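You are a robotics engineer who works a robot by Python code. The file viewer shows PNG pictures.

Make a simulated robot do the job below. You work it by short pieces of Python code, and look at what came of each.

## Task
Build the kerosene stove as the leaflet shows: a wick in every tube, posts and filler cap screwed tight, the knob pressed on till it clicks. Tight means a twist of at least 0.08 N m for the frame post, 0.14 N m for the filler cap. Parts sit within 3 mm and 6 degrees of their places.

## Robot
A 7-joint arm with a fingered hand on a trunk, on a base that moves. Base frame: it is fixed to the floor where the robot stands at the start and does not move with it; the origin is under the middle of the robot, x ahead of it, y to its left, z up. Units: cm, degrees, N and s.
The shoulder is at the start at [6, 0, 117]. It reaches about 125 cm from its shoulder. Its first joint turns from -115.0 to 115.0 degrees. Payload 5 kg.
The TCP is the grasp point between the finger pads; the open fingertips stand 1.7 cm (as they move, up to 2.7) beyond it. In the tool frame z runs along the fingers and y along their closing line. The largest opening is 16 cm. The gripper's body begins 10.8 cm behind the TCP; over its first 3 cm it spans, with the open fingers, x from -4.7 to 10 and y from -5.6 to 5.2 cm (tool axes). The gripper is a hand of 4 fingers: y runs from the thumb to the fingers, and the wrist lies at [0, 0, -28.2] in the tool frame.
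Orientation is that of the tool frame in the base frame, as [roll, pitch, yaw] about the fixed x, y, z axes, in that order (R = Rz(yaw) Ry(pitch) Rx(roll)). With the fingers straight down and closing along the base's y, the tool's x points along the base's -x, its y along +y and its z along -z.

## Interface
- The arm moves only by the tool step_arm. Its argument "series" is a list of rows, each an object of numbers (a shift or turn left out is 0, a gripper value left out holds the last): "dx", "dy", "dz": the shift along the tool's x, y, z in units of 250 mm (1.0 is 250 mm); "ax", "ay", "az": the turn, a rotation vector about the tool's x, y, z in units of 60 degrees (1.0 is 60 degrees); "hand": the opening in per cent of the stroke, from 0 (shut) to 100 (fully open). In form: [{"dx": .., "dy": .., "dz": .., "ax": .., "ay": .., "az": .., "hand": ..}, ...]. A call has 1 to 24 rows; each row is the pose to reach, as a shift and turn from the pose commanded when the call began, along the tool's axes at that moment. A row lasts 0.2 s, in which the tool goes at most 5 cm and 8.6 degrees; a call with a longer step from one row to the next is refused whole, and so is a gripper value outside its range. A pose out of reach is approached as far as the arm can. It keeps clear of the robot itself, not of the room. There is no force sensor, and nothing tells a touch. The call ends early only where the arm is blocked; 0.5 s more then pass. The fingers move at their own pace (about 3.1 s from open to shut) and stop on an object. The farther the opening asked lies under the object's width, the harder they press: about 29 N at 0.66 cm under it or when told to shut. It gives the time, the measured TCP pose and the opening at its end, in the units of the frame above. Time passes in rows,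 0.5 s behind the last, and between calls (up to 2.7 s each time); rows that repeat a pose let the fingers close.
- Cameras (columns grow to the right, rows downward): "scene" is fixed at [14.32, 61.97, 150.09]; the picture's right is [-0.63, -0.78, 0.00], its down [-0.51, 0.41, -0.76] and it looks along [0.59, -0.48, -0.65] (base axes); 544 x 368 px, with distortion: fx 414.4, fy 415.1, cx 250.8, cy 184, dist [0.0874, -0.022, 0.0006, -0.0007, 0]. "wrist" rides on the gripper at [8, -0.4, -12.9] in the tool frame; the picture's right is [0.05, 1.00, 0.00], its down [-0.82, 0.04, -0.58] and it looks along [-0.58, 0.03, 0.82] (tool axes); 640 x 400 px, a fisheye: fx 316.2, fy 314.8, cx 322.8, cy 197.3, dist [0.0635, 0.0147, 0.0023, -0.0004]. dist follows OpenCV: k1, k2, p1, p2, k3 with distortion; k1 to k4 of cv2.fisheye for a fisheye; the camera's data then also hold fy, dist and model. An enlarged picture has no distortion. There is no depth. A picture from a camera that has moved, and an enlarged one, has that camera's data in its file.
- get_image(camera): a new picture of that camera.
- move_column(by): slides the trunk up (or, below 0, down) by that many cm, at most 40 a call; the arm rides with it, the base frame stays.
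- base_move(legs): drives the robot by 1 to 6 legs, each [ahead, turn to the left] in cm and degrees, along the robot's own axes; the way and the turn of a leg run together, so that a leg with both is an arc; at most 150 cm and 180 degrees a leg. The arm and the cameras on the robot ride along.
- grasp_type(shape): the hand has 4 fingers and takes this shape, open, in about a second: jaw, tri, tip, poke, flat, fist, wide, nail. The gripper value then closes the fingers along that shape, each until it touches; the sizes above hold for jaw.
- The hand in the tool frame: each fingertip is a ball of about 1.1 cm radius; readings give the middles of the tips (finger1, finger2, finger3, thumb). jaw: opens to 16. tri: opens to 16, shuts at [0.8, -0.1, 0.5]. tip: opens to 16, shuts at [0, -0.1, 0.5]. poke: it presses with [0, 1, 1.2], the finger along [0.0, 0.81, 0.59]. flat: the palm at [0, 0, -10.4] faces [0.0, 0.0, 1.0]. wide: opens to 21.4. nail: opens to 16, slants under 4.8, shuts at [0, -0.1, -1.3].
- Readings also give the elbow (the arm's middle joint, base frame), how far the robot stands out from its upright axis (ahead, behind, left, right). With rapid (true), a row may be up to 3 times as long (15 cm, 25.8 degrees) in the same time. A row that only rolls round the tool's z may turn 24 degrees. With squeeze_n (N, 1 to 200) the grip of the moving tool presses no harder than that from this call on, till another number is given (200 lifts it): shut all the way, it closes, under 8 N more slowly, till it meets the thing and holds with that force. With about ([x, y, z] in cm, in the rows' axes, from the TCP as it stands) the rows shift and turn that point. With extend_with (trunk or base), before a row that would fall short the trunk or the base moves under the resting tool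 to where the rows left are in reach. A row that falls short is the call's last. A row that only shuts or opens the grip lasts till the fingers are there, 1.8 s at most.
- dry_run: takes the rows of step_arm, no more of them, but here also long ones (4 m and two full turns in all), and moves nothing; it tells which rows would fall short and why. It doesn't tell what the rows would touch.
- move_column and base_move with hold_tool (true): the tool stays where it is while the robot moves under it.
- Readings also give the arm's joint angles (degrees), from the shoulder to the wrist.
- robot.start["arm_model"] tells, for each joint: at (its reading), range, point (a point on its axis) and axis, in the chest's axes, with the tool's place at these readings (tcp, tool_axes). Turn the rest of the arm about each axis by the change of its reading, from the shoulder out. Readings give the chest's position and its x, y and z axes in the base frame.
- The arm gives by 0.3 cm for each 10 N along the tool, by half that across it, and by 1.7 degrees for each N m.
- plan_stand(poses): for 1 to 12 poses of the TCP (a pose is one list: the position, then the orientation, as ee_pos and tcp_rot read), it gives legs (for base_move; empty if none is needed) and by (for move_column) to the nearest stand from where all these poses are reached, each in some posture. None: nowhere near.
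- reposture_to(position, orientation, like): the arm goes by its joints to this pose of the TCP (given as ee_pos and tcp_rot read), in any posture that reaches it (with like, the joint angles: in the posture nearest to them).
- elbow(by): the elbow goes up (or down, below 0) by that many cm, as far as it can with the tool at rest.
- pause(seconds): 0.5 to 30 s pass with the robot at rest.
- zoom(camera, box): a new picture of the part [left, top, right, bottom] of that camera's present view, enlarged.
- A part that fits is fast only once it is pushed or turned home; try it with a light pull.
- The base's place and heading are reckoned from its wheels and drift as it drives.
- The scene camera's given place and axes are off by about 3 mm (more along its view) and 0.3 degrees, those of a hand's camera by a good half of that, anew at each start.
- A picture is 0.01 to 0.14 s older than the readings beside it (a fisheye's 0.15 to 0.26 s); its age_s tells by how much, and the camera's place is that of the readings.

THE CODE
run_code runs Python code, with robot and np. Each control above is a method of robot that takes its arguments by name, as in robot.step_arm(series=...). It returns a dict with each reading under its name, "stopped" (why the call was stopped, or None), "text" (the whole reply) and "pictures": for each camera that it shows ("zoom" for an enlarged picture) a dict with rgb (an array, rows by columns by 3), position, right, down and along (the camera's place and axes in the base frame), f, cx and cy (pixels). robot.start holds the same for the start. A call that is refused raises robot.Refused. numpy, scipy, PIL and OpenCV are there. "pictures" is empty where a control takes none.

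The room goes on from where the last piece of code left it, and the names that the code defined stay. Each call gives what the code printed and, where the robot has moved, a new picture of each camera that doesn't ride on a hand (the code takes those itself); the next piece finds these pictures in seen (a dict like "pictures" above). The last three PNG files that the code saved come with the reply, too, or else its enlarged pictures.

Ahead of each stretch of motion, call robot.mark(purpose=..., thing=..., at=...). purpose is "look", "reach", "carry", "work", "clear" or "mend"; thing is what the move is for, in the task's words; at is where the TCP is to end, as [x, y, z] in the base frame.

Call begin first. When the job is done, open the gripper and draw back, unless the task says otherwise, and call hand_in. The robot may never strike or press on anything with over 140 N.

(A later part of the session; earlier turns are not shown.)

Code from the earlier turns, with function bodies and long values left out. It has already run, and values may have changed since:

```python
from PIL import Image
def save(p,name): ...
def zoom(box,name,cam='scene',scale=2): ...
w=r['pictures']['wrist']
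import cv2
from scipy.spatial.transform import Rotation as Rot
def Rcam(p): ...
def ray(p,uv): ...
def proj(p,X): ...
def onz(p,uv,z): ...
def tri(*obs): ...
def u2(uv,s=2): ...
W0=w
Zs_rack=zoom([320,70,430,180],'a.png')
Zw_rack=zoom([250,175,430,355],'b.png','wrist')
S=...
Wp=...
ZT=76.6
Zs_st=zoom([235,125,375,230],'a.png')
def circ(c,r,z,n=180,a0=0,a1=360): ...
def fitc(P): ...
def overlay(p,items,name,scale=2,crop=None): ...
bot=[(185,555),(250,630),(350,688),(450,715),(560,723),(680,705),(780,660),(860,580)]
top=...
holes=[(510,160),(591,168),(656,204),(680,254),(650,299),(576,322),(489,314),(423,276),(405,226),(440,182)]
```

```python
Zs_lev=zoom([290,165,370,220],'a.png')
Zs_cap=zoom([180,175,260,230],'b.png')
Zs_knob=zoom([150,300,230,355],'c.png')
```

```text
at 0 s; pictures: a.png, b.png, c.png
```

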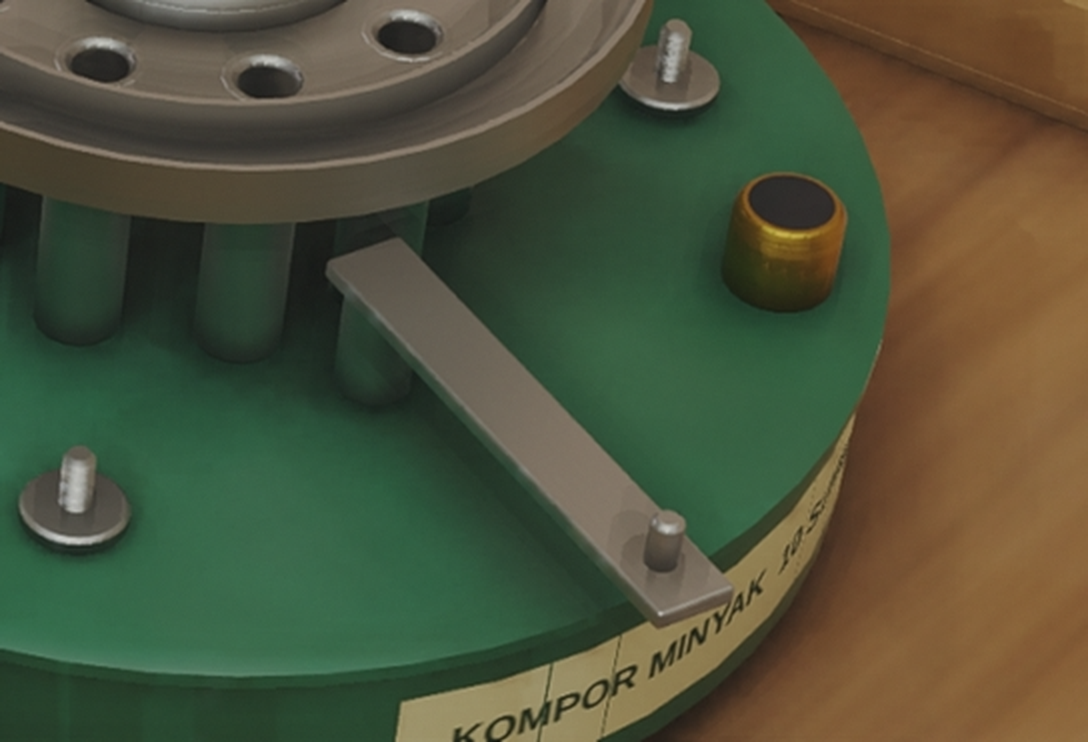

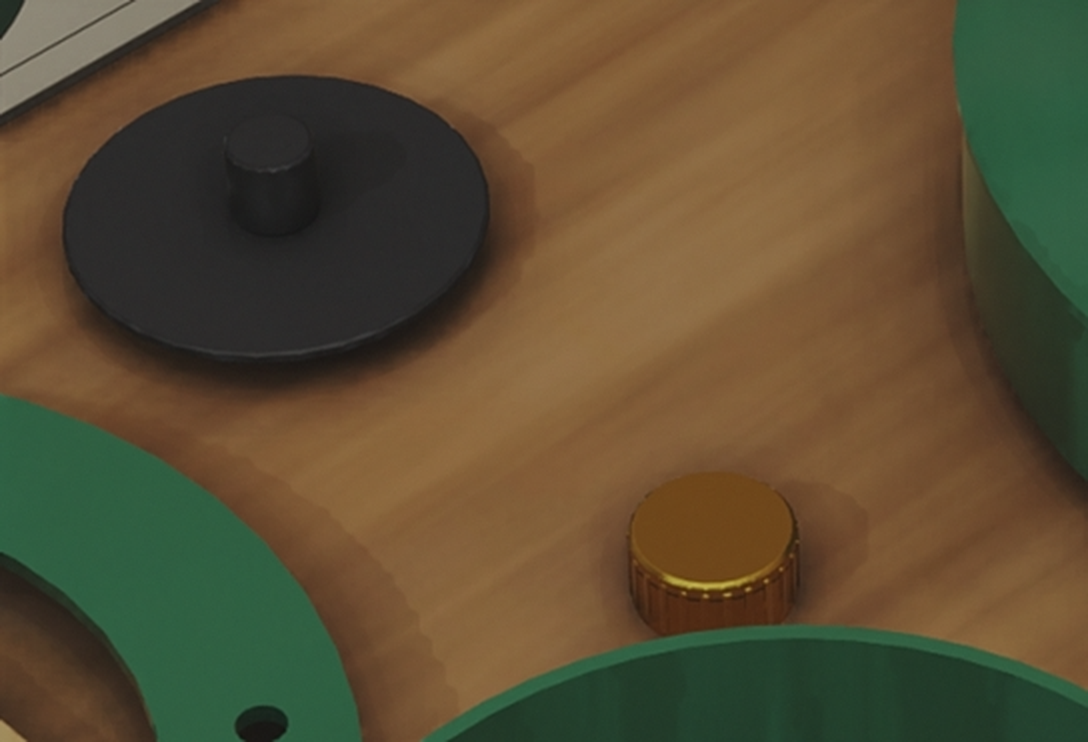

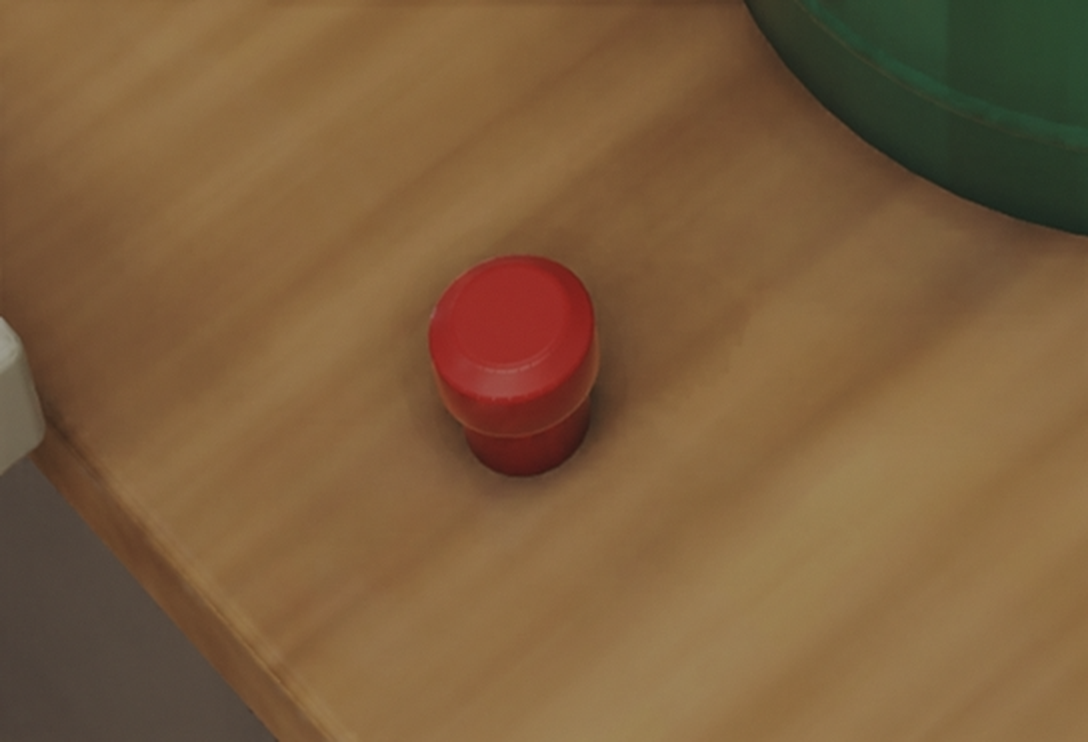

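```python
C=np.array([70.5,-0.55]); ZK=81.1
def pol(X): d=np.array(X)[:2]-C; return round(float(np.hypot(*d)),2),round(float(np.degrees(np.arctan2(d[1],d[0]))),1)
def hgt(p,uv,xy):
    d=ray(p,uv)[0];o=np.array(p['position']);t=((np.array(xy)[:2]-o[:2])@d[:2])/(d[:2]@d[:2]);X=o+t*d;return X[2],np.linalg.norm(X[:2]-np.array(xy)[:2])
kb=fitc(onz(Zs_knob,u2([(466,435),(480,460),(520,476),(560,466),(583,440),(590,410)]),ZT));print('knob bottom',kb)
print('knob top',hgt(Zs_knob,u2((512,314)),kb[0]),hgt(Zs_knob,u2((513,328)),kb[0]))
print('knob head',fitc(onz(Zs_knob,u2([(429,335),(450,385),(505,402),(570,375),(595,320),(570,270),(520,255),(460,277)]),ZT+3)))
for z in (1.6,1.8,2.0):print('cap',fitc(onz(Zs_cap,u2([(630,535),(660,582),(712,595),(770,578),(798,530),(770,486),(716,472),(660,487)]),ZT+z)))
nb=fitc(onz(Zs_lev,u2([(722,265),(735,295),(778,311),(820,298),(837,270)]),ZK));print('neck',nb,pol(nb[0]),hgt(Zs_lev,u2((791,200)),nb[0]))
for uv,t in (((75,510),(80,455)),((670,78),(676,27))):
    X=onz(Zs_lev,u2(uv),ZK+0.3);print('stud',X,pol(X),hgt(Zs_lev,u2(t),X))
for z in (83,84,85,86):
    a=onz(Zs_lev,u2([(362,249),(662,556)]),z);print(z,a,pol(a[0]),pol(a[1]),hgt(Zs_lev,u2((668,520)),a[1]))
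print([pol(x) for x in onz(Zs_st,u2(holes),87.3)])
print('spreader',fitc(onz(Zs_cap,u2([(64,230),(120,325),(255,358),(420,305),(489,205),(430,108),(290,75),(140,118)]),ZT+0.8)))
# reach check
for pos in ([48,37,80],[56,4,88],[73,-39,84],[78.5,-37.5,104],[80,-3,112],[95,-5,82],[100,-18,80],[73,35,80]):
    print(pos,robot.plan_stand(poses=[pos+[180,0,180]])['text'][:200])
```

```text
knob bottom (array([55. , 44.3]), np.float64(0.8712206805051688), np.float64(0.007866318757153658))
knob top (np.float64(79.30643264283667), np.float64(0.039158094575541307)) (np.float64(78.96035561133569), np.float64(0.018994203782328113))
knob head (array([54.64, 44.46]), np.float64(1.1232944658194557), np.float64(0.007440557503195842))
cap (array([73.52, 19.83]), np.float64(1.5601051756485103), np.float64(0.021110307841094075))
cap (array([73.35, 19.94]), np.float64(1.5557649192149492), np.float64(0.02105157837151162))
cap (array([73.19, 20.06]), np.float64(1.5514246627772454), np.float64(0.020992848901930906))
neck (array([61.23, -7.49]), np.float64(1.0777902694778083), np.float64(0.057136740170141156)) (11.58, -143.2) (np.float64(82.88452819671102), np.float64(0.022984739699565247))
stud [64.59  7.56 81.4 ] (10.03, 126.1) (np.float64(82.73440089281097), np.float64(0.0037219559252233683))
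stud [ 66.25 -10.02  81.4 ] (10.38, -114.2) (np.float64(82.65642235075751), np.float64(0.05670534185956704))
83 [[65.2  -0.14 83.  ]
 [56.19  1.73 83.  ]] (5.31, 175.6) (14.49, 170.9) (np.float64(83.85090442126196), np.float64(0.013437887006910893))
84 [[64.44  0.79 84.  ]
 [55.56  2.63 84.  ]] (6.2, 167.6) (15.27, 168.0) (np.float64(84.83822139217772), np.float64(0.013237590584099606))
85 [[63.69  1.71 85.  ]
 [54.94  3.53 85.  ]] (7.18, 161.6) (16.09, 165.3) (np.float64(85.82553836309347), np.float64(0.013037294161276653))
86 [[62.93  2.64 86.  ]
 [54.32  4.43 86.  ]] (8.22, 157.2) (16.93, 162.9) (np.float64(86.81285533400923), np.float64(0.012836997738459532))
[(4.89, -32.2), (4.94, -67.1), (4.91, -103.0), (4.95, -138.3), (4.85, -172.6), (4.69, 151.1), (4.68, 114.2), (4.7, 77.0), (4.75, 40.9), (4.76, 3.9)]
spreader (array([86.68, 20.66]), np.float64(4.154769167818967), np.float64(0.053990839513399086))
[48, 37, 80] legs: []
by: 0.0
[56, 4, 88] legs: []
by: 0.0
[73, -39, 84] legs: []
by: 0.0
[78.5, -37.5, 104] legs: [[7.5, 0.0]]
by: 0.0
[80, -3, 112] legs: []
by: 0.0
[95, -5, 82] legs: [[15.0, 0.0]]
by: 0.0
[100, -18, 80] legs: [[22.5, 0.0]]
by: 0.0
[73, 35, 80] legs: []
by: 0.0
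at 0 s; pictures: scene
```

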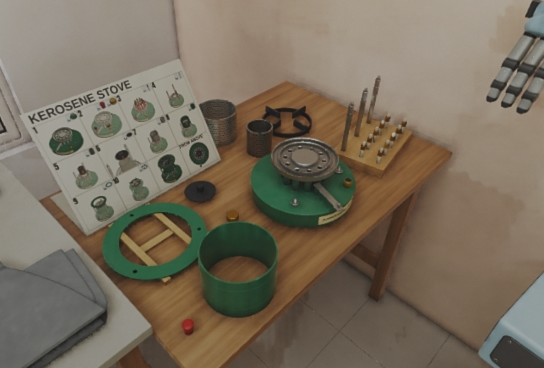

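```python
Zs_far=zoom([185,85,325,180],'a.png'); Zs_near=zoom([95,175,290,325],'b.png')
s0=robot.start['pictures']['scene']
print('table',onz(s0,[(452,151),(289,81),(213,368),(181,368),(330,265),(153,335),(72,228)],ZT))
def cyl(p,botpts,toppts,name):
    b=fitc(onz(p,u2(botpts),ZT)); best=min(((np.linalg.norm(fitc(onz(p,u2(toppts),z))[0]-b[0]),z) for z in np.arange(77,95,0.05)))
    print(name,'bottom',b,'top z',best,fitc(onz(p,u2(toppts),best[1])))
cyl(Zs_far,[(481,520),(510,548),(570,562),(620,557)],[(475,322),(500,362),(575,378),(655,362),(683,322),(655,282),(580,266),(505,282)],'inner')
cyl(Zs_far,[(245,477),(300,472),(360,452),(395,425),(406,395)],[(110,158),(160,125),(255,112),(350,132),(402,188),(360,250),(250,273),(160,265)],'outer')
cyl(Zs_near,[(590,590),(640,660),(700,695),(780,706),(860,688),(925,638),(952,575)],[(567,390),(620,490),(700,530),(780,540),(890,505),(967,385),(920,285),(770,231),(640,272)],'shield')
for z in (78,78.5,79):
  print('ring outer',fitc(onz(Zs_near,u2([(98,350),(150,460),(300,517),(450,495),(560,415),(610,280),(540,178),(385,136),(230,172),(130,260)]),ZT+z-76.6)),'inner',fitc(onz(Zs_near,u2([(176,345),(215,415),(320,449),(440,425),(520,350),(535,280),(480,205),(380,184),(270,210),(200,275)]),z)))
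  print(onz(Zs_near,u2([(239,200),(572,268),(257,476)]),z))
print('pan',fitc(onz(Zs_far,u2([(690,392),(800,411),(900,395)]),ZT)), fitc(onz(Zs_far,u2([(598,255),(700,186),(790,176),(890,190),(960,230),(984,280),(900,368),(800,385)]),ZT+1)))
print('leaflet foot',onz(s0,[(86,236),(221,160)],ZT))
```

```text
table [[ 55.41 -47.57  76.6 ]
 [118.8  -41.28  76.6 ]
 [ 46.28  44.74  76.6 ]
 [ 49.89  49.12  76.6 ]
 [ 48.71  11.63  76.6 ]
 [ 58.61  49.94  76.6 ]
 [ 95.43  51.35  76.6 ]]
inner bottom (array([91.9 , -3.97]), np.float64(3.8211471382678184), np.float64(0.021733161906356005)) top z (np.float64(0.02569760158172699), np.float64(84.89999999999955)) (array([91.9 , -3.99]), np.float64(3.8804906270349955), np.float64(0.06677785094846105))
outer bottom (array([105.72,   1.01]), np.float64(5.8437453326627935), np.float64(0.031345532490738466)) top z (np.float64(0.20927859547549324), np.float64(85.94999999999949)) (array([105.86,   1.17]), np.float64(6.115052312196952), np.float64(0.12786885086982783))
shield bottom (array([57.38, 30.38]), np.float64(7.834443014699759), np.float64(0.06339440734824549)) top z (np.float64(0.051434882986774094), np.float64(87.4999999999994)) (array([57.34, 30.35]), np.float64(7.765398663359376), np.float64(0.05040955822082754))
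ring outer (array([79.02, 37.99]), np.float64(11.79564785154835), np.float64(0.1897846583234234)) inner (array([79.05, 37.92]), np.float64(8.26706992488733), np.float64(0.07984249573720684))
[[89.05 38.98 78.  ]
 [74.93 28.79 78.  ]
 [73.21 46.11 78.  ]]
ring outer (array([78.57, 38.15]), np.float64(11.713835895302092), np.float64(0.18846835468683165)) inner (array([78.6 , 38.08]), np.float64(8.209731390244059), np.float64(0.07928872617321195))
[[88.53 39.14 78.5 ]
 [74.5  29.02 78.5 ]
 [72.8  46.22 78.5 ]]
ring outer (array([78.12, 38.32]), np.float64(11.63202393905612), np.float64(0.187152051050243)) inner (array([78.15, 38.25]), np.float64(8.152392855600104), np.float64(0.07873495660920746))
[[88.01 39.3  79.  ]
 [74.08 29.25 79.  ]
 [72.39 46.33 79.  ]]
pan (array([ 97.14, -20.01]), np.float64(7.838540113659138), np.float64(8.877490296695898e-14)) (array([ 97.72, -20.64]), np.float64(8.201906088856363), np.float64(0.11880708822919542))
leaflet foot [[90.86 49.84 76.6 ]
 [94.94  7.96 76.6 ]]
at 0 s; pictures: a.png, b.png
```

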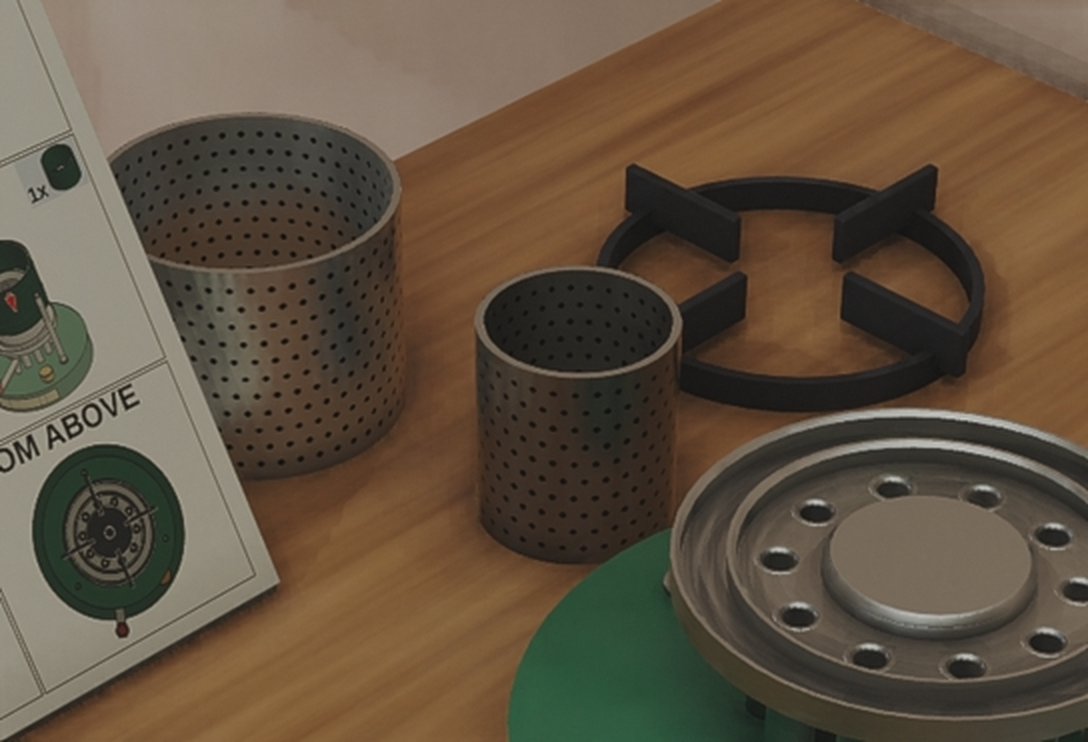

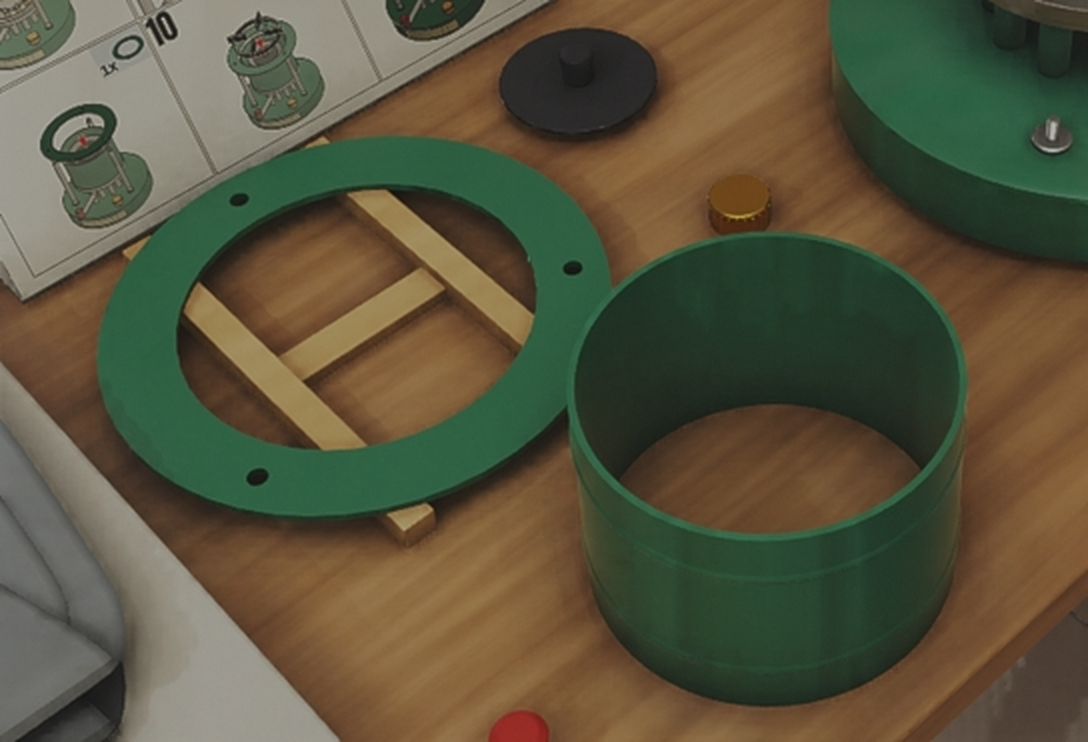

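```python
def RR(rpy): return Rot.from_euler('xyz',rpy,degrees=True)
def down(yaw,tx=0,ty=0): return Rot.from_euler('xyz',[180,0,yaw],degrees=True)
cmd_p=np.array(robot.start['ee_pos'],float); cmd_R=RR(robot.start['tcp_rot'])
def row(p,R,p0=None,R0=None,hand=None):
    p0=cmd_p if p0 is None else p0; R0=cmd_R if R0 is None else R0
    d=R0.inv().apply(np.array(p,float)-p0)/25; a=(R0.inv()*R).as_rotvec(degrees=True)/60
    r=dict(dx=float(d[0]),dy=float(d[1]),dz=float(d[2]),ax=float(a[0]),ay=float(a[1]),az=float(a[2]))
    if hand is not None: r['hand']=float(hand)
    return r
for p in ([80,0,85],[85,0,85],[90,0,85],[95,0,85],[100,0,85],[78.5,-37.5,104]):
    print(p,robot.dry_run(series=[row(p,down(180))])['text'])
print(robot.plan_stand(poses=[[55,44.3,79,180,0,180],[55.5,2.6,86,180,0,180],[105.8,1,84,180,0,180],[105.8,1,100,180,0,180],[97.5,-20,78,180,0,180],[78.5,-37.5,104,180,0,180],[79,38,79,180,0,180],[70.5,0,112,180,0,180]])['text'])
```

```text
[80, 0, 85] every row is in reach
fingertips at the last pose, as now bent (base frame): [[77.1, 8.9, 84.3], [80.1, 8.9, 84.3], [83.1, 8.9, 84.3], [80.1, -9.3, 84.6]]
[85, 0, 85] every row is in reach
fingertips at the last pose, as now bent (base frame): [[82.1, 8.9, 84.3], [85.1, 8.9, 84.3], [88.1, 8.9, 84.3], [85.1, -9.3, 84.6]]
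[90, 0, 85] every row is in reach
fingertips at the last pose, as now bent (base frame): [[87.1, 8.9, 84.3], [90.1, 8.9, 84.3], [93.1, 8.9, 84.3], [90.1, -9.3, 84.6]]
[95, 0, 85] every row is in reach
fingertips at the last pose, as now bent (base frame): [[92.1, 8.9, 84.3], [95.1, 8.9, 84.3], [98.1, 8.9, 84.3], [95.1, -9.3, 84.6]]
[100, 0, 85] every row is in reach
fingertips at the last pose, as now bent (base frame): [[97.1, 8.9, 84.3], [100.1, 8.9, 84.3], [103.1, 8.9, 84.3], [100.1, -9.3, 84.6]]
[78.5, -37.5, 104] every row is in reach
fingertips at the last pose, as now bent (base frame): [[75.5, -28.6, 103.3], [78.5, -28.6, 103.3], [81.5, -28.6, 103.3], [78.5, -46.8, 103.6]]
legs: [[0.0, -18.4], [23.72, 0.0], [0.0, 18.4]]
by: 20.0
at 0 s; pictures: scene
```

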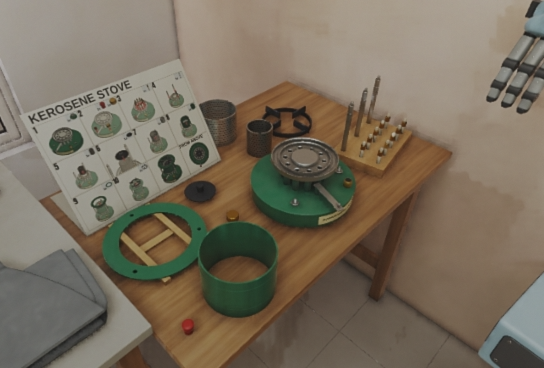

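```python
print('wall foot',onz(W0,u2([(553,5),(560,90),(567,165)]),0))
print('table front',onz(W0,u2([(483,298),(700,286),(900,283),(1200,285)]),ZT))
print('base edge',onz(W0,u2([(850,3),(920,15),(980,3)]),20))
am=robot.start['arm_model']
AP=np.array(am['point']);AA=np.array(am['axis']);AA/=np.linalg.norm(AA,axis=1,keepdims=True);AQ=np.array(am['at'])
def fk(q):
    R=np.eye(3);t=np.zeros(3);pts=[]
    for i in range(7):
        Ri=Rot.from_rotvec(AA[i]*np.radians(q[i]-AQ[i])).as_matrix()
        pts.append(R@AP[i]+t)
        t=R@(AP[i]-Ri@AP[i])+t;R=R@Ri
    return R@np.array(am['tcp'])+t,R@np.array(am['tool_axes']).T,pts
print(fk(AQ)[0],fk([0,0,0,0,0,0,0])[:2],fk([0,40,0,90,0,50,0])[:2])
import inspect
for yaw in (180,135,90,45,0,-45,-90,-135):
    print(yaw,robot.dry_run(series=[row([50,0,100],down(180)),row([60,0,90],down(180+(yaw-180 if yaw>=0 else yaw+180)/2)),row([60,0,90],down(yaw))])['text'][:150])
```

```text
wall foot [[ 34.87 -52.11   0.  ]
 [ 50.25 -50.75   0.  ]
 [ 64.63 -49.41   0.  ]]
table front [[ 54.95 -47.36  76.6 ]
 [ 53.21 -30.77  76.6 ]
 [ 51.75 -15.09  76.6 ]
 [ 48.48  15.8   76.6 ]]
base edge [[30.86 -5.88 20.  ]
 [30.88  5.4  20.  ]
 [27.21 14.94 20.  ]]
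[ 40.91 -35.27  -9.93] (array([  5.99,   0.01, 124.19]), array([[ 0., -1., -0.],
       [ 1.,  0.,  0.],
       [-0., -0.,  1.]])) (array([ 79.48,   0.  , -19.01]), array([[-0.,  1.,  0.],
       [ 1.,  0., -0.],
       [-0.,  0., -1.]]))
180 every row is in reach
fingertips at the last pose, as now bent (base frame): [[57.1, 8.9, 89.3], [60.1, 8.9, 89.3], [63.1, 8.9, 89.3], [60.1, -9.3, 89
135 every row is in reach
fingertips at the last pose, as now bent (base frame): [[64.3, 8.4, 89.3], [66.5, 6.3, 89.3], [68.6, 4.2, 89.3], [53.6, -6.6, 89
90 every row is in reach
fingertips at the last pose, as now bent (base frame): [[69.1, 2.9, 89.3], [69.1, -0.1, 89.3], [69.1, -3.1, 89.3], [50.9, 0.0, 8
45 every row is in reach
fingertips at the last pose, as now bent (base frame): [[68.6, -4.3, 89.3], [66.4, -6.4, 89.3], [64.3, -8.6, 89.3], [53.6, 6.5, 
0 would fall short: row 3 (row 3: joint 7 at its end (1 is at the shoulder); short by 0.2 cm and 32.0 degrees; another posture of the arm reaches the la
-45 every row is in reach
fingertips at the last pose, as now bent (base frame): [[55.8, -8.5, 89.3], [53.7, -6.4, 89.3], [51.6, -4.3, 89.3], [66.6, 6.4, 
-90 every row is in reach
fingertips at the last pose, as now bent (base frame): [[51.1, -3.0, 89.3], [51.1, 0.0, 89.3], [51.1, 3.0, 89.3], [69.3, -0.1, 8
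-135 every row is in reach
fingertips at the last pose, as now bent (base frame): [[51.6, 4.2, 89.3], [53.7, 6.3, 89.3], [55.9, 8.4, 89.3], [66.6, -6.6, 89
at 0 s; pictures: scene
```

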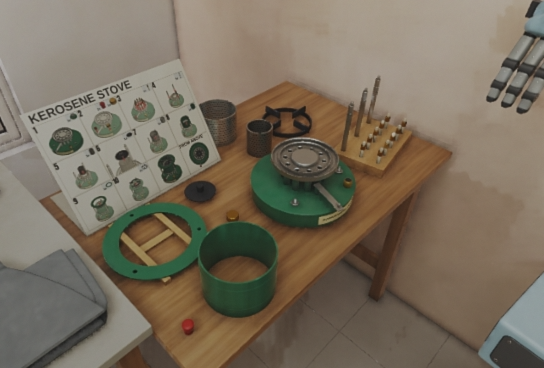

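```python
LOG=[]
def RY(yaw,tilt=None):
    R=down(yaw)
    return R if tilt is None else Rot.from_rotvec(np.radians([tilt[0],tilt[1],0]))*R
class St: pass
st=St(); st.p=cmd_p.copy(); st.yaw=180.0; st.tilt=np.zeros(2); st.R=RR(robot.start['tcp_rot']); st.hand=100.; st.last=robot.start
def rep(r,show=True):
    st.last=r; LOG.append((st.p.copy(),st.R,r['ee_pos'],r['tcp_rot']))
    e=np.array(r['ee_pos'])-st.p; er=(RR(r['tcp_rot'])*st.R.inv()).as_rotvec(degrees=True)
    if show: print('t',r['clock'],'pos',r['ee_pos'],'err',e,'roterr',er,'w',r['gripper_width'],'q',r['joint angles'],'STOP' if r['stopped'] else '',r['stopped'] or '')
    return r
def send(poses,show=True,**kw):
    # poses: list of (pos,yaw,tilt,hand)
    r=None
    n=len(poses); k=int(np.ceil(n/24)); sz=int(np.ceil(n/k))
    for i in range(0,n,sz):
        ch=poses[i:i+sz]; rows=[]; prev=np.zeros(3)
        for p,y,t,h in ch:
            R=RY(y,t); d=st.R.inv().apply(np.array(p,float)-st.p)/25; a=(st.R.inv()*R).as_rotvec(degrees=True)
            na=np.linalg.norm(a)
            if na>1e-6:
                c=[a*(1+m*360/na) for m in (-2,-1,0,1,2)]; a=min(c,key=lambda v:np.linalg.norm(v-prev))
            prev=a; a=a/60
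            rows.append(dict(dx=float(d[0]),dy=float(d[1]),dz=float(d[2]),ax=float(a[0]),ay=float(a[1]),az=float(a[2]),hand=float(np.clip(h,0,100))))
        r=robot.step_arm(series=rows,**kw)
        p,y,t,h=ch[-1]; st.p=np.array(p,float); st.yaw=y; st.tilt=np.array(t,float); st.R=RY(y,t); st.hand=h
        rep(r,show)
        if r['stopped']:
            print(r['text']); raise RuntimeError('stopped')
    return r
def plan(wps,v=4.5,w=8.0,blend=4.0,vend=None,acc=1.5,start=None):
    # wps: dicts/tuples (pos,yaw,tilt); returns list of (pos,yaw,tilt) with eased speed and rounded corners
    k=v/w
    s0=start if start is not None else (st.p,st.yaw,st.tilt)
    P=[np.r_[s0[0],s0[1]*k,np.array(s0[2])*k]]
    for wp in wps:
        y=wp[1] if len(wp)>1 and wp[1] is not None else P[-1][3]/k
        t=np.array(wp[2],float) if len(wp)>2 and wp[2] is not None else P[-1][4:]/k
        P.append(np.r_[wp[0],y*k,t*k])
    nrm=lambda d:max(np.linalg.norm(d[:3]),np.linalg.norm(d[3:]))
    Q=[P[0]]
    for i in range(1,len(P)-1):
        a,b,c=P[i-1],P[i],P[i+1]; bl=blend[i-1] if hasattr(blend,'__len__') else blend
        la,lc=nrm(b-a),nrm(c-b)
        if la<1e-6 or lc<1e-6: Q.append(b); continue
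        A=b+(a-b)*min(bl/la,0.5); Cc=b+(c-b)*min(bl/lc,0.5)
        for t in np.linspace(0,1,12): Q.append((1-t)**2*A+2*t*(1-t)*b+t*t*Cc)
    Q.append(P[-1]); Q=np.array(Q)
    s=np.r_[0,np.cumsum([nrm(d) for d in np.diff(Q,axis=0)])]; L=s[-1]
    if L<1e-6: return [(Q[-1][:3],Q[-1][3]/k,Q[-1][4:]/k)]
    ve=acc if vend is None else vend
    for n in range(1,400):
        steps=np.array([min(v,acc*(i+1),ve*(n-i)) for i in range(n)])
        if steps.sum()>=L: break
    ss=np.cumsum(steps)*L/steps.sum()
    out=[]
    for x in ss:
        q=np.array([np.interp(x,s,Q[:,j]) for j in range(6)]); out.append((q[:3],q[3]/k,q[4:]/k))
    return out
def go(wps,hand=None,hand_from=0,tail=None,show=True,sq=None,**kw):
    pl=plan(wps,**kw); h=st.hand if hand is None else hand
    poses=[(p,y,t,h if i>=hand_from else st.hand) for i,(p,y,t) in enumerate(pl)]
    if tail:
        for hh in tail: poses.append((*pl[-1],hh))
    return send(poses,show,**({} if sq is None else dict(squeeze_n=sq)))
def H(cm): return cm/16*100
robot.mark(purpose='reach',thing='knob',at=[55,44.3,79])
r=robot.grasp_type(shape='tip'); print(r['text'])
r=robot.base_move(legs=[[10,0]]); print(r['text'])
```

```text
clock: 0.9
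ee_pos: [40.88, -35.25, 107.02]
tcp_rot: [-180.0, 0.0, -179.9]
gripper_width: 16.01
shape: tip
fingertips: [[3.0, 12.29, -1.38], [-0.02, 9.03, 0.64], [-2.95, 12.36, -1.33], [0.01, -9.33, 0.32]]
joint angles: [77.6, 13.9, 36.2, 123.9, -11.5, 45.4, -124.1]
elbow: [11.85, -14.42, 164.72]
trunk travel left (down, up): [-52.5, 46.5]
robot x, y, heading: [-0.43, -0.25, -0.1]
stands out: [47.8, 31.0, 35.0, 46.1]
chest position: [0.08, -0.1, 117.13]
chest axes: [[1.0, 0.0, 0.0], [0.0, 1.0, 0.0001], [0.0, -0.0001, 1.0]]
clock: 2.5
ee_pos: [50.76, -35.29, 107.16]
tcp_rot: [-180.0, 0.0, 180.0]
gripper_width: 16.01
shape: tip
fingertips: [[3.07, 12.22, -1.22], [-0.02, 9.03, 0.64], [-3.02, 12.17, -1.23], [0.01, -9.33, 0.32]]
joint angles: [77.6, 13.9, 36.2, 123.9, -11.5, 45.4, -124.1]
elbow: [21.94, -14.27, 164.93]
trunk travel left (down, up): [-52.5, 46.5]
robot x, y, heading: [9.89, -0.02, -0.1]
stands out: [47.8, 31.0, 35.0, 46.1]
chest position: [9.91, -0.05, 117.03]
chest axes: [[1.0, -0.0009, 0.0003], [0.0009, 1.0, 0.0001], [-0.0003, -0.0001, 1.0]]
at 2 s; pictures: scene
```

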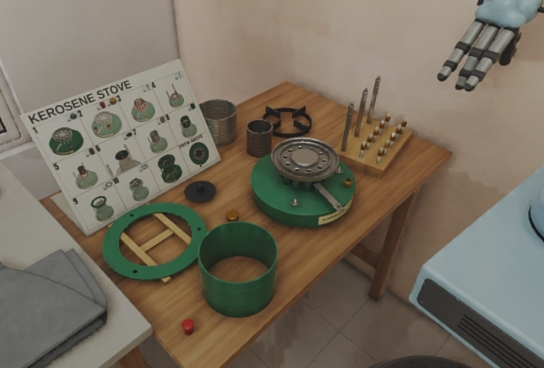

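```python
st.p=np.array([50.82,-35.28,107.1]); st.R=down(180); st.yaw=180.
r=go([([57,-1,101],180)])
print(r['text'])
def wimg(name=None,scale=2):
    p=robot.get_image(camera='wrist')['pictures']['wrist']
    if name: Image.fromarray(p['rgb']).resize((640*scale,400*scale),Image.LANCZOS).save(name)
    return p
W1=wimg('a.png')
def zat(X,cam,half,name=None,scale=2,ref=None):
    if ref is None: ref=s0 if cam=='scene' else wimg()
    u=proj(ref,X)[0]; Wd,Hh=(544,368) if cam=='scene' else (640,400)
    hw,hh=(half,half*368/544) if cam=='scene' else (half,half)
    x=np.clip(u[0],hw,Wd-hw); y=np.clip(u[1],hh,Hh-hh)
    b=[int(round(v)) for v in (x-hw,y-hh,x+hw,y+hh)]
    p=robot.zoom(camera=cam,box=b)['pictures']['zoom']
    if name: Image.fromarray(p['rgb']).resize((int(p['rgb'].shape[1]*scale),int(p['rgb'].shape[0]*scale)),Image.LANCZOS).save(name)
    return p
Zw1_pl=zat([70.5,-0.5,87.3],'wrist',75,'b.png',ref=W1)
Zh=zat([57,-1,107],'scene',110,'c.png')
```

```text
t 4.9 pos [56.93, -1.03, 100.98] err [-0.07 -0.03 -0.02] roterr [-0.1  0.1  0. ] w 16.01 q [43.6, 13.1, 45.9, 137.8, -17.0, 34.3, -74.2]  
clock: 4.9
ee_pos: [56.93, -1.03, 100.98]
tcp_rot: [-179.9, -0.1, 180.0]
gripper_width: 16.01
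shape: tip
fingertips: [[3.07, 12.22, -1.22], [-0.05, 9.03, 0.6], [-3.02, 12.17, -1.23], [0.01, -9.33, 0.32]]
joint angles: [43.6, 13.1, 45.9, 137.8, -17.0, 34.3, -74.2]
elbow: [28.5, -7.59, 165.03]
joints allow a turn about the tool's z of: [270.0, -150.0]
trunk travel left (down, up): [-52.5, 46.5]
robot x, y, heading: [9.87, -0.02, -0.1]
stands out: [53.4, 31.0, 35.0, 35.0]
chest position: [9.92, -0.05, 117.03]
chest axes: [[1.0, -0.001, -0.0001], [0.001, 1.0, 0.0001], [0.0001, -0.0001, 1.0]]
at 5 s; pictures: scene, a.png, b.png, c.png
```

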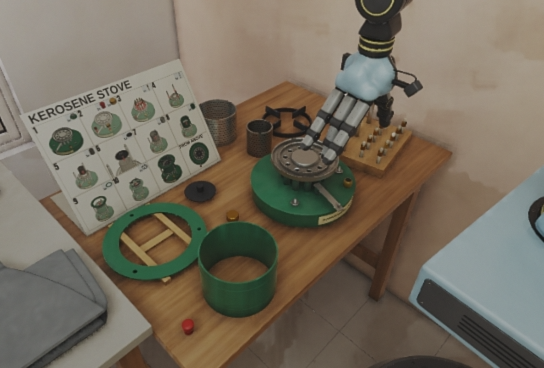

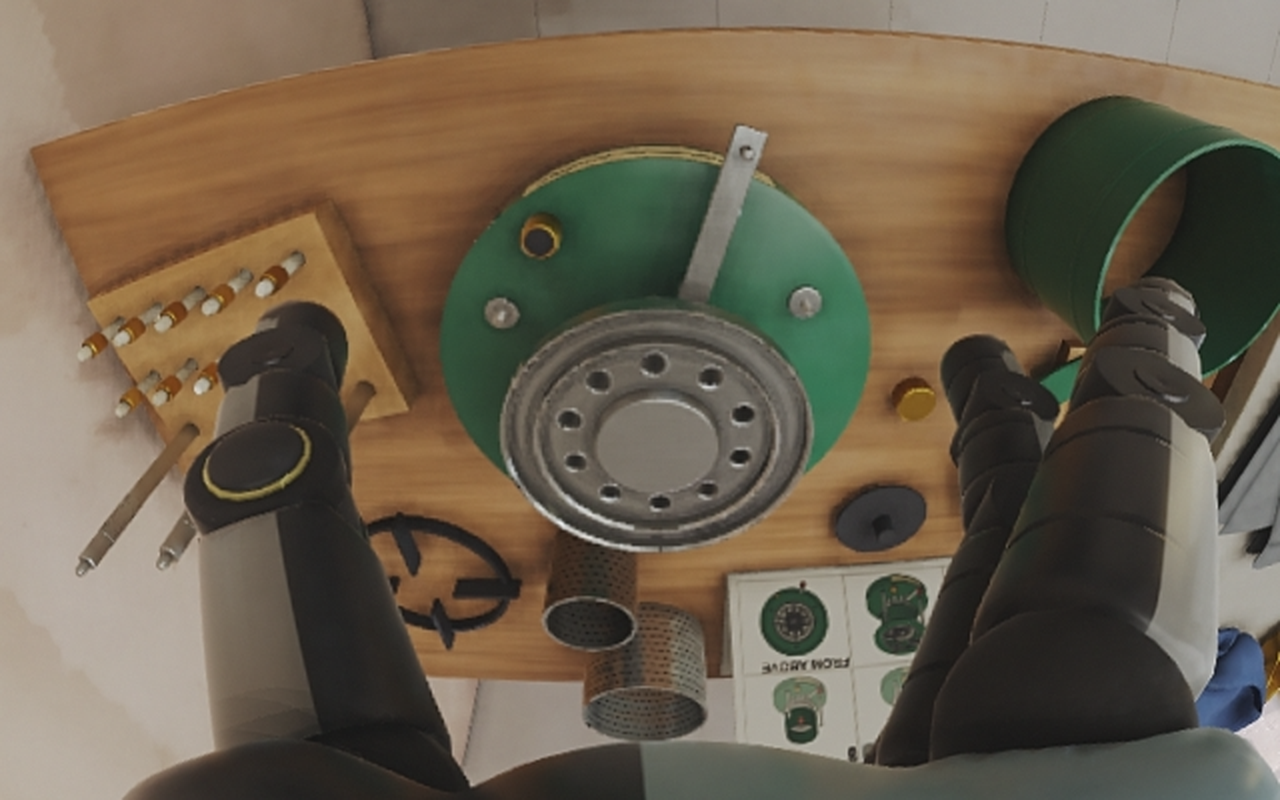

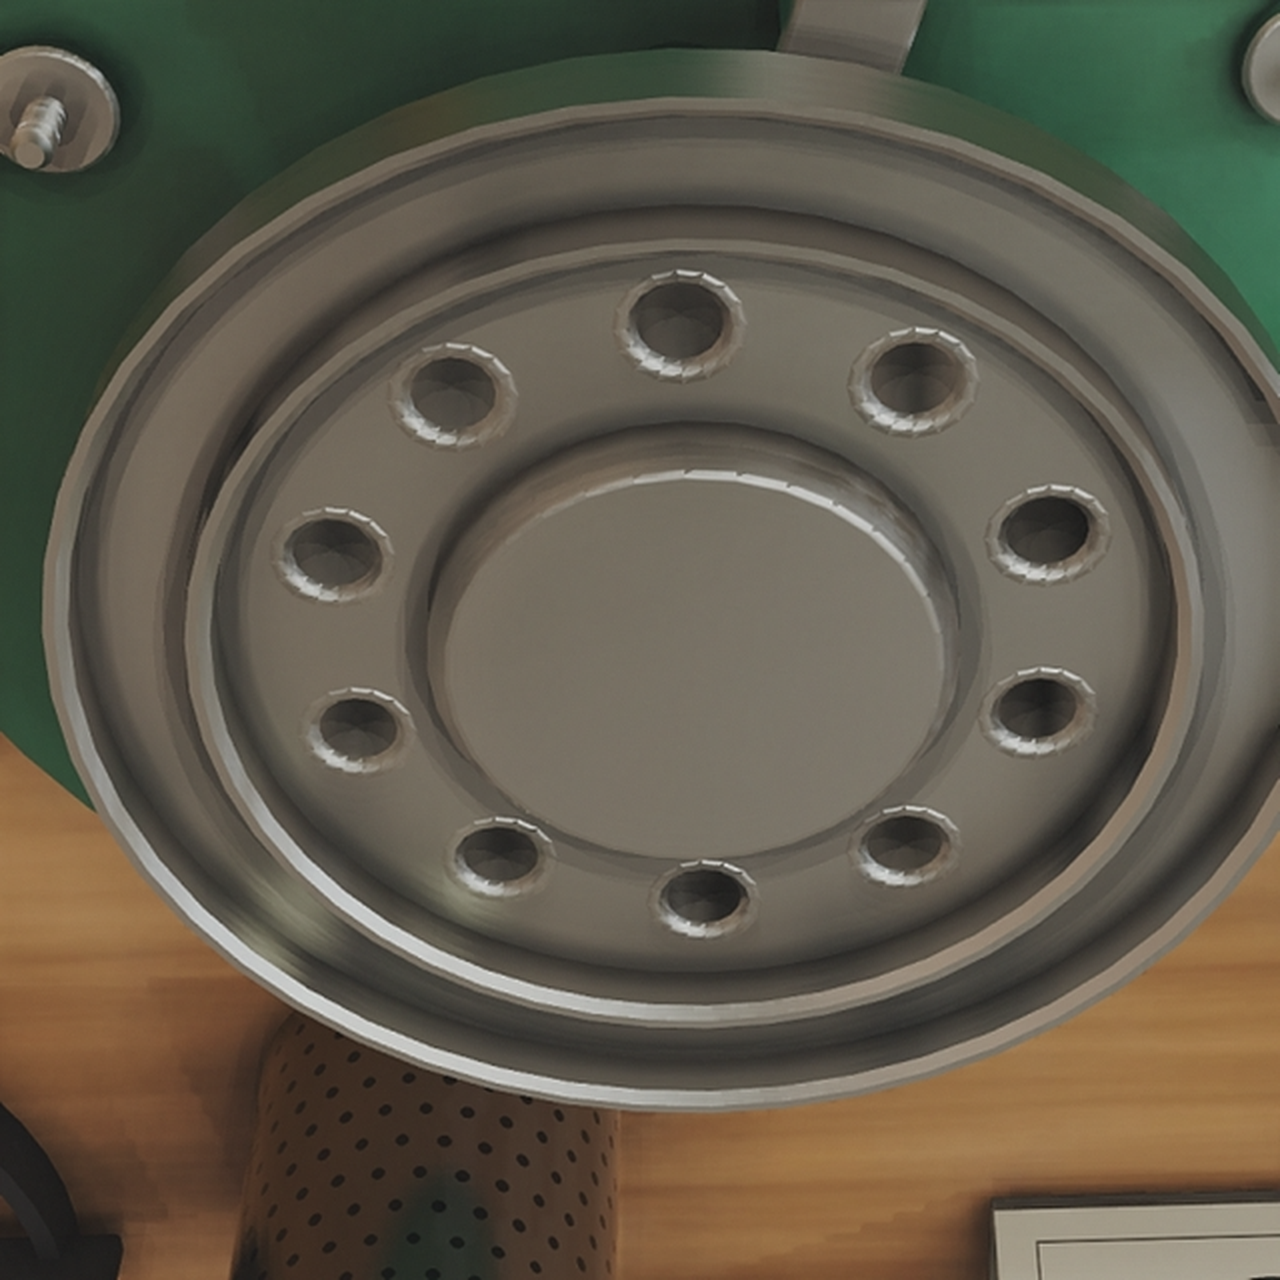

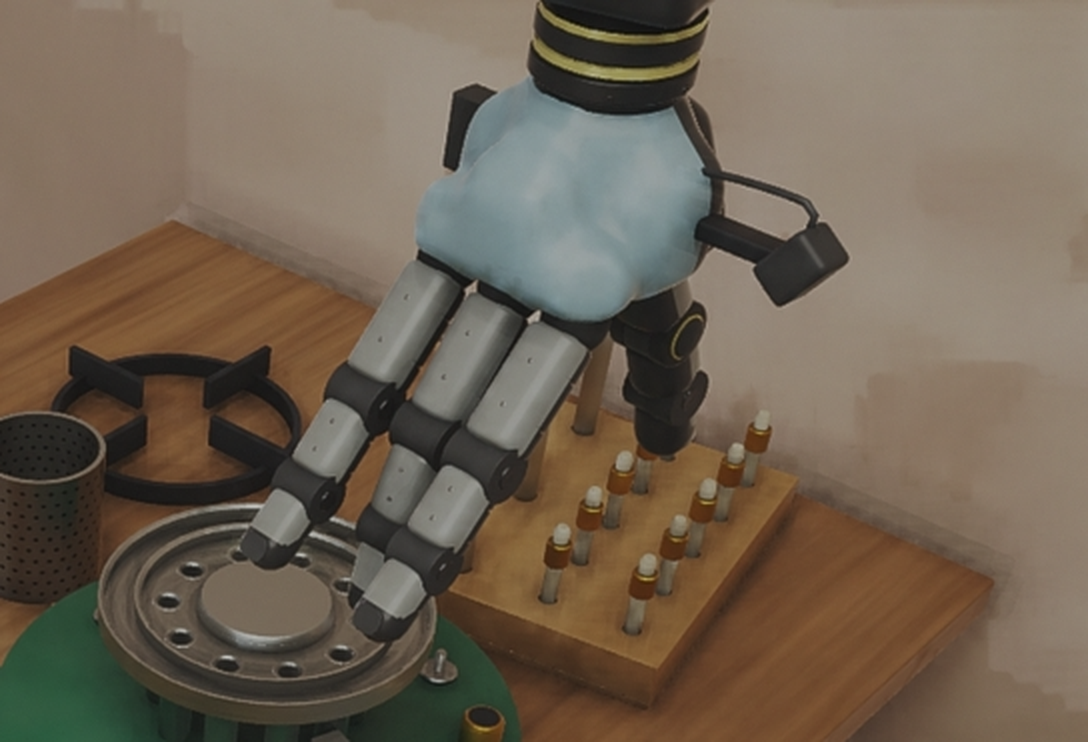

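```python
R1=st.last
Zw1_pin=zat([58,4,83.5],'wrist',60,'a.png',ref=W1,scale=1.5)
Zw1_neck=zat([63,-8.5,82],'wrist',54,'b.png',ref=W1,scale=1.5)
Zw1_cap=zat([79,20,78],'wrist',54,'c.png',ref=W1,scale=1.5)
Zw1_rack=zat([68,-30,82],'wrist',70,'d.png',ref=W1,scale=1.5)
Zw1_pan=zat([97.5,-20,78],'wrist',54,'e.png',ref=W1,scale=1.5)
Zw1_slv=zat([98,-1,82],'wrist',60,'f.png',ref=W1,scale=1.5)
Zw1_leaf=zat([96,14,82],'wrist',54,'g.png',ref=W1,scale=1.5)
def show(*names):
    for i,n in enumerate(names): Image.open(n).save(f'show{i}.png')
show('a.png','b.png','c.png')
```

```text
at 5 s; pictures: show0.png, show1.png, show2.png
```

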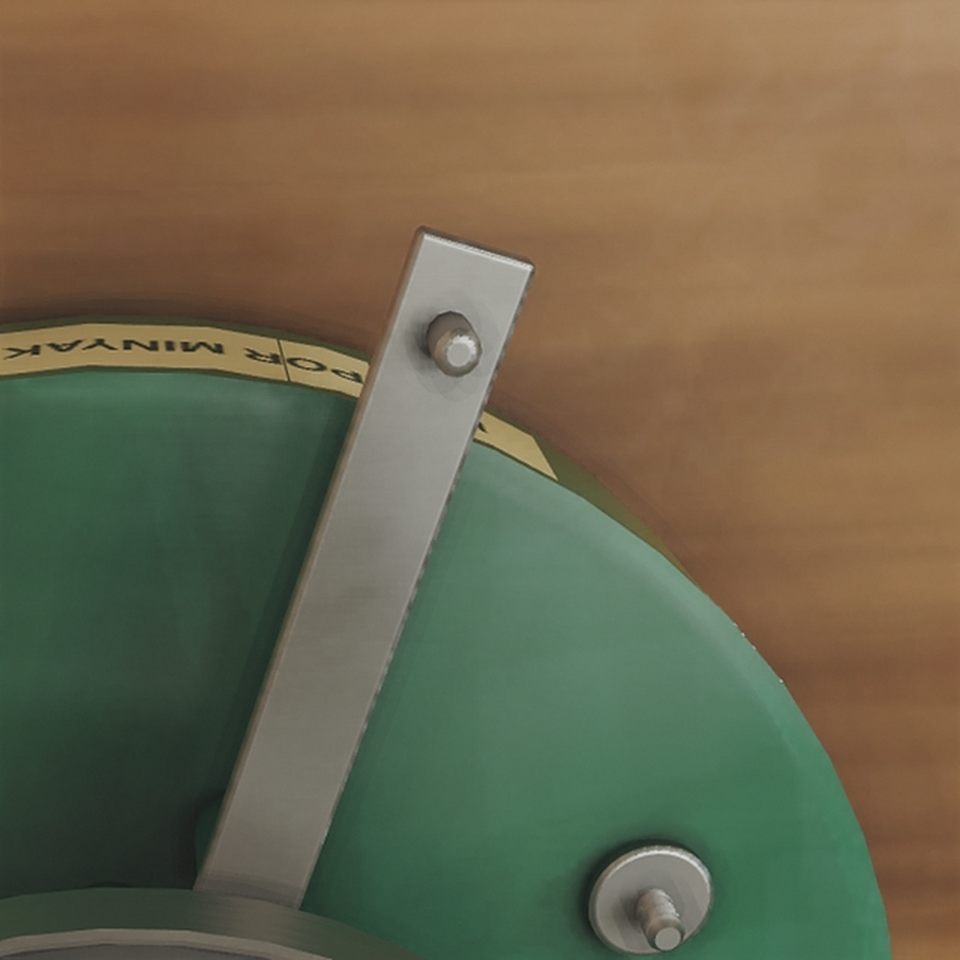

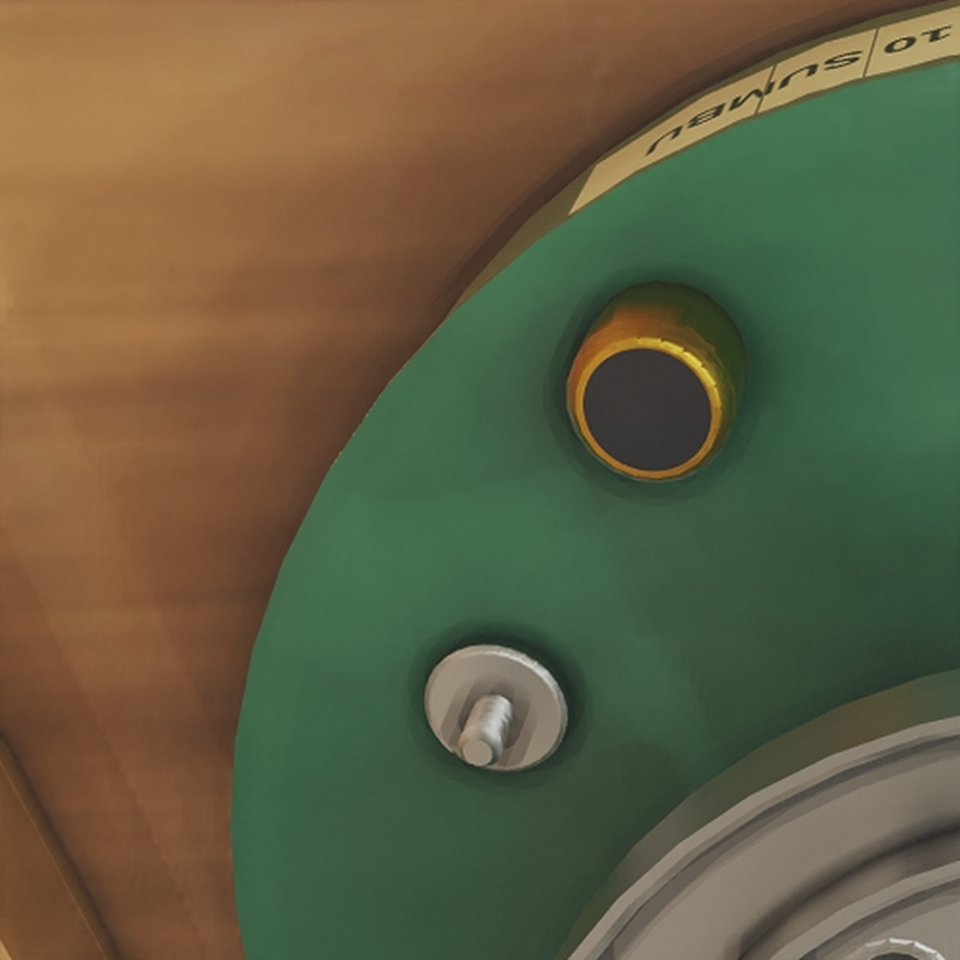

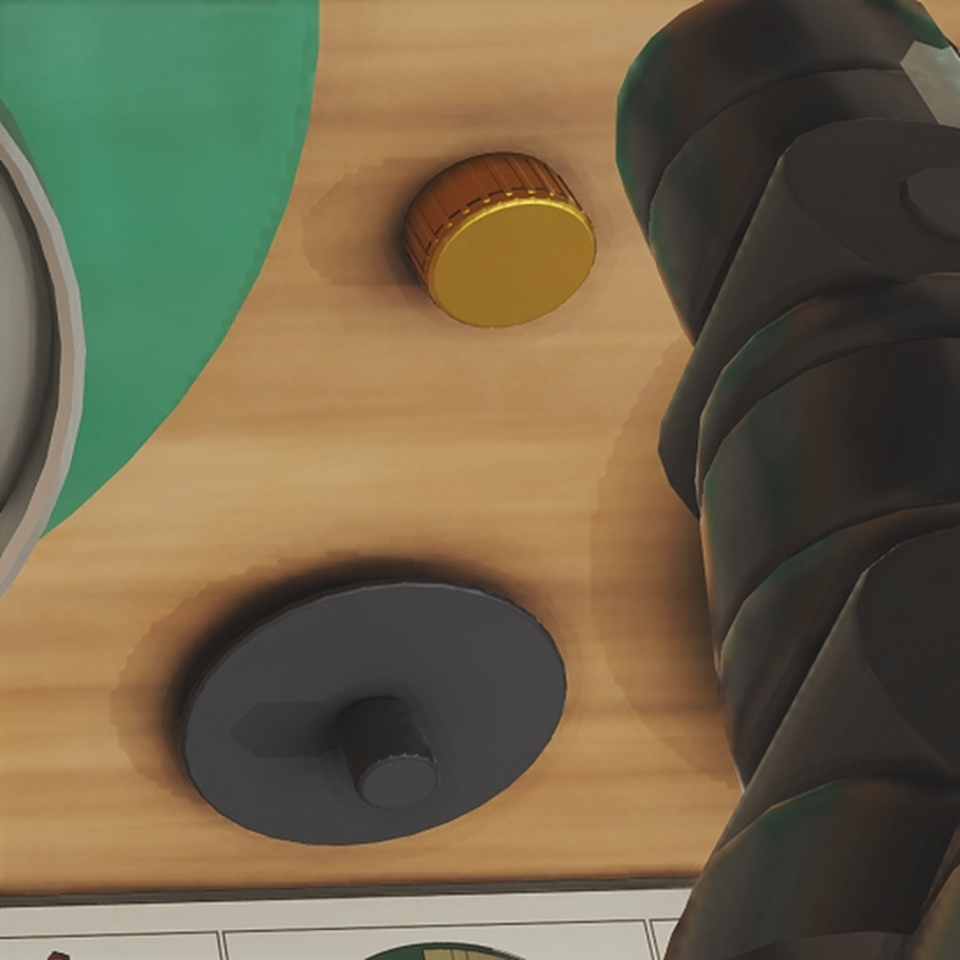

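```python
show('d.png','f.png','g.png')
```

```text
at 5 s; pictures: show0.png, show1.png, show2.png
```

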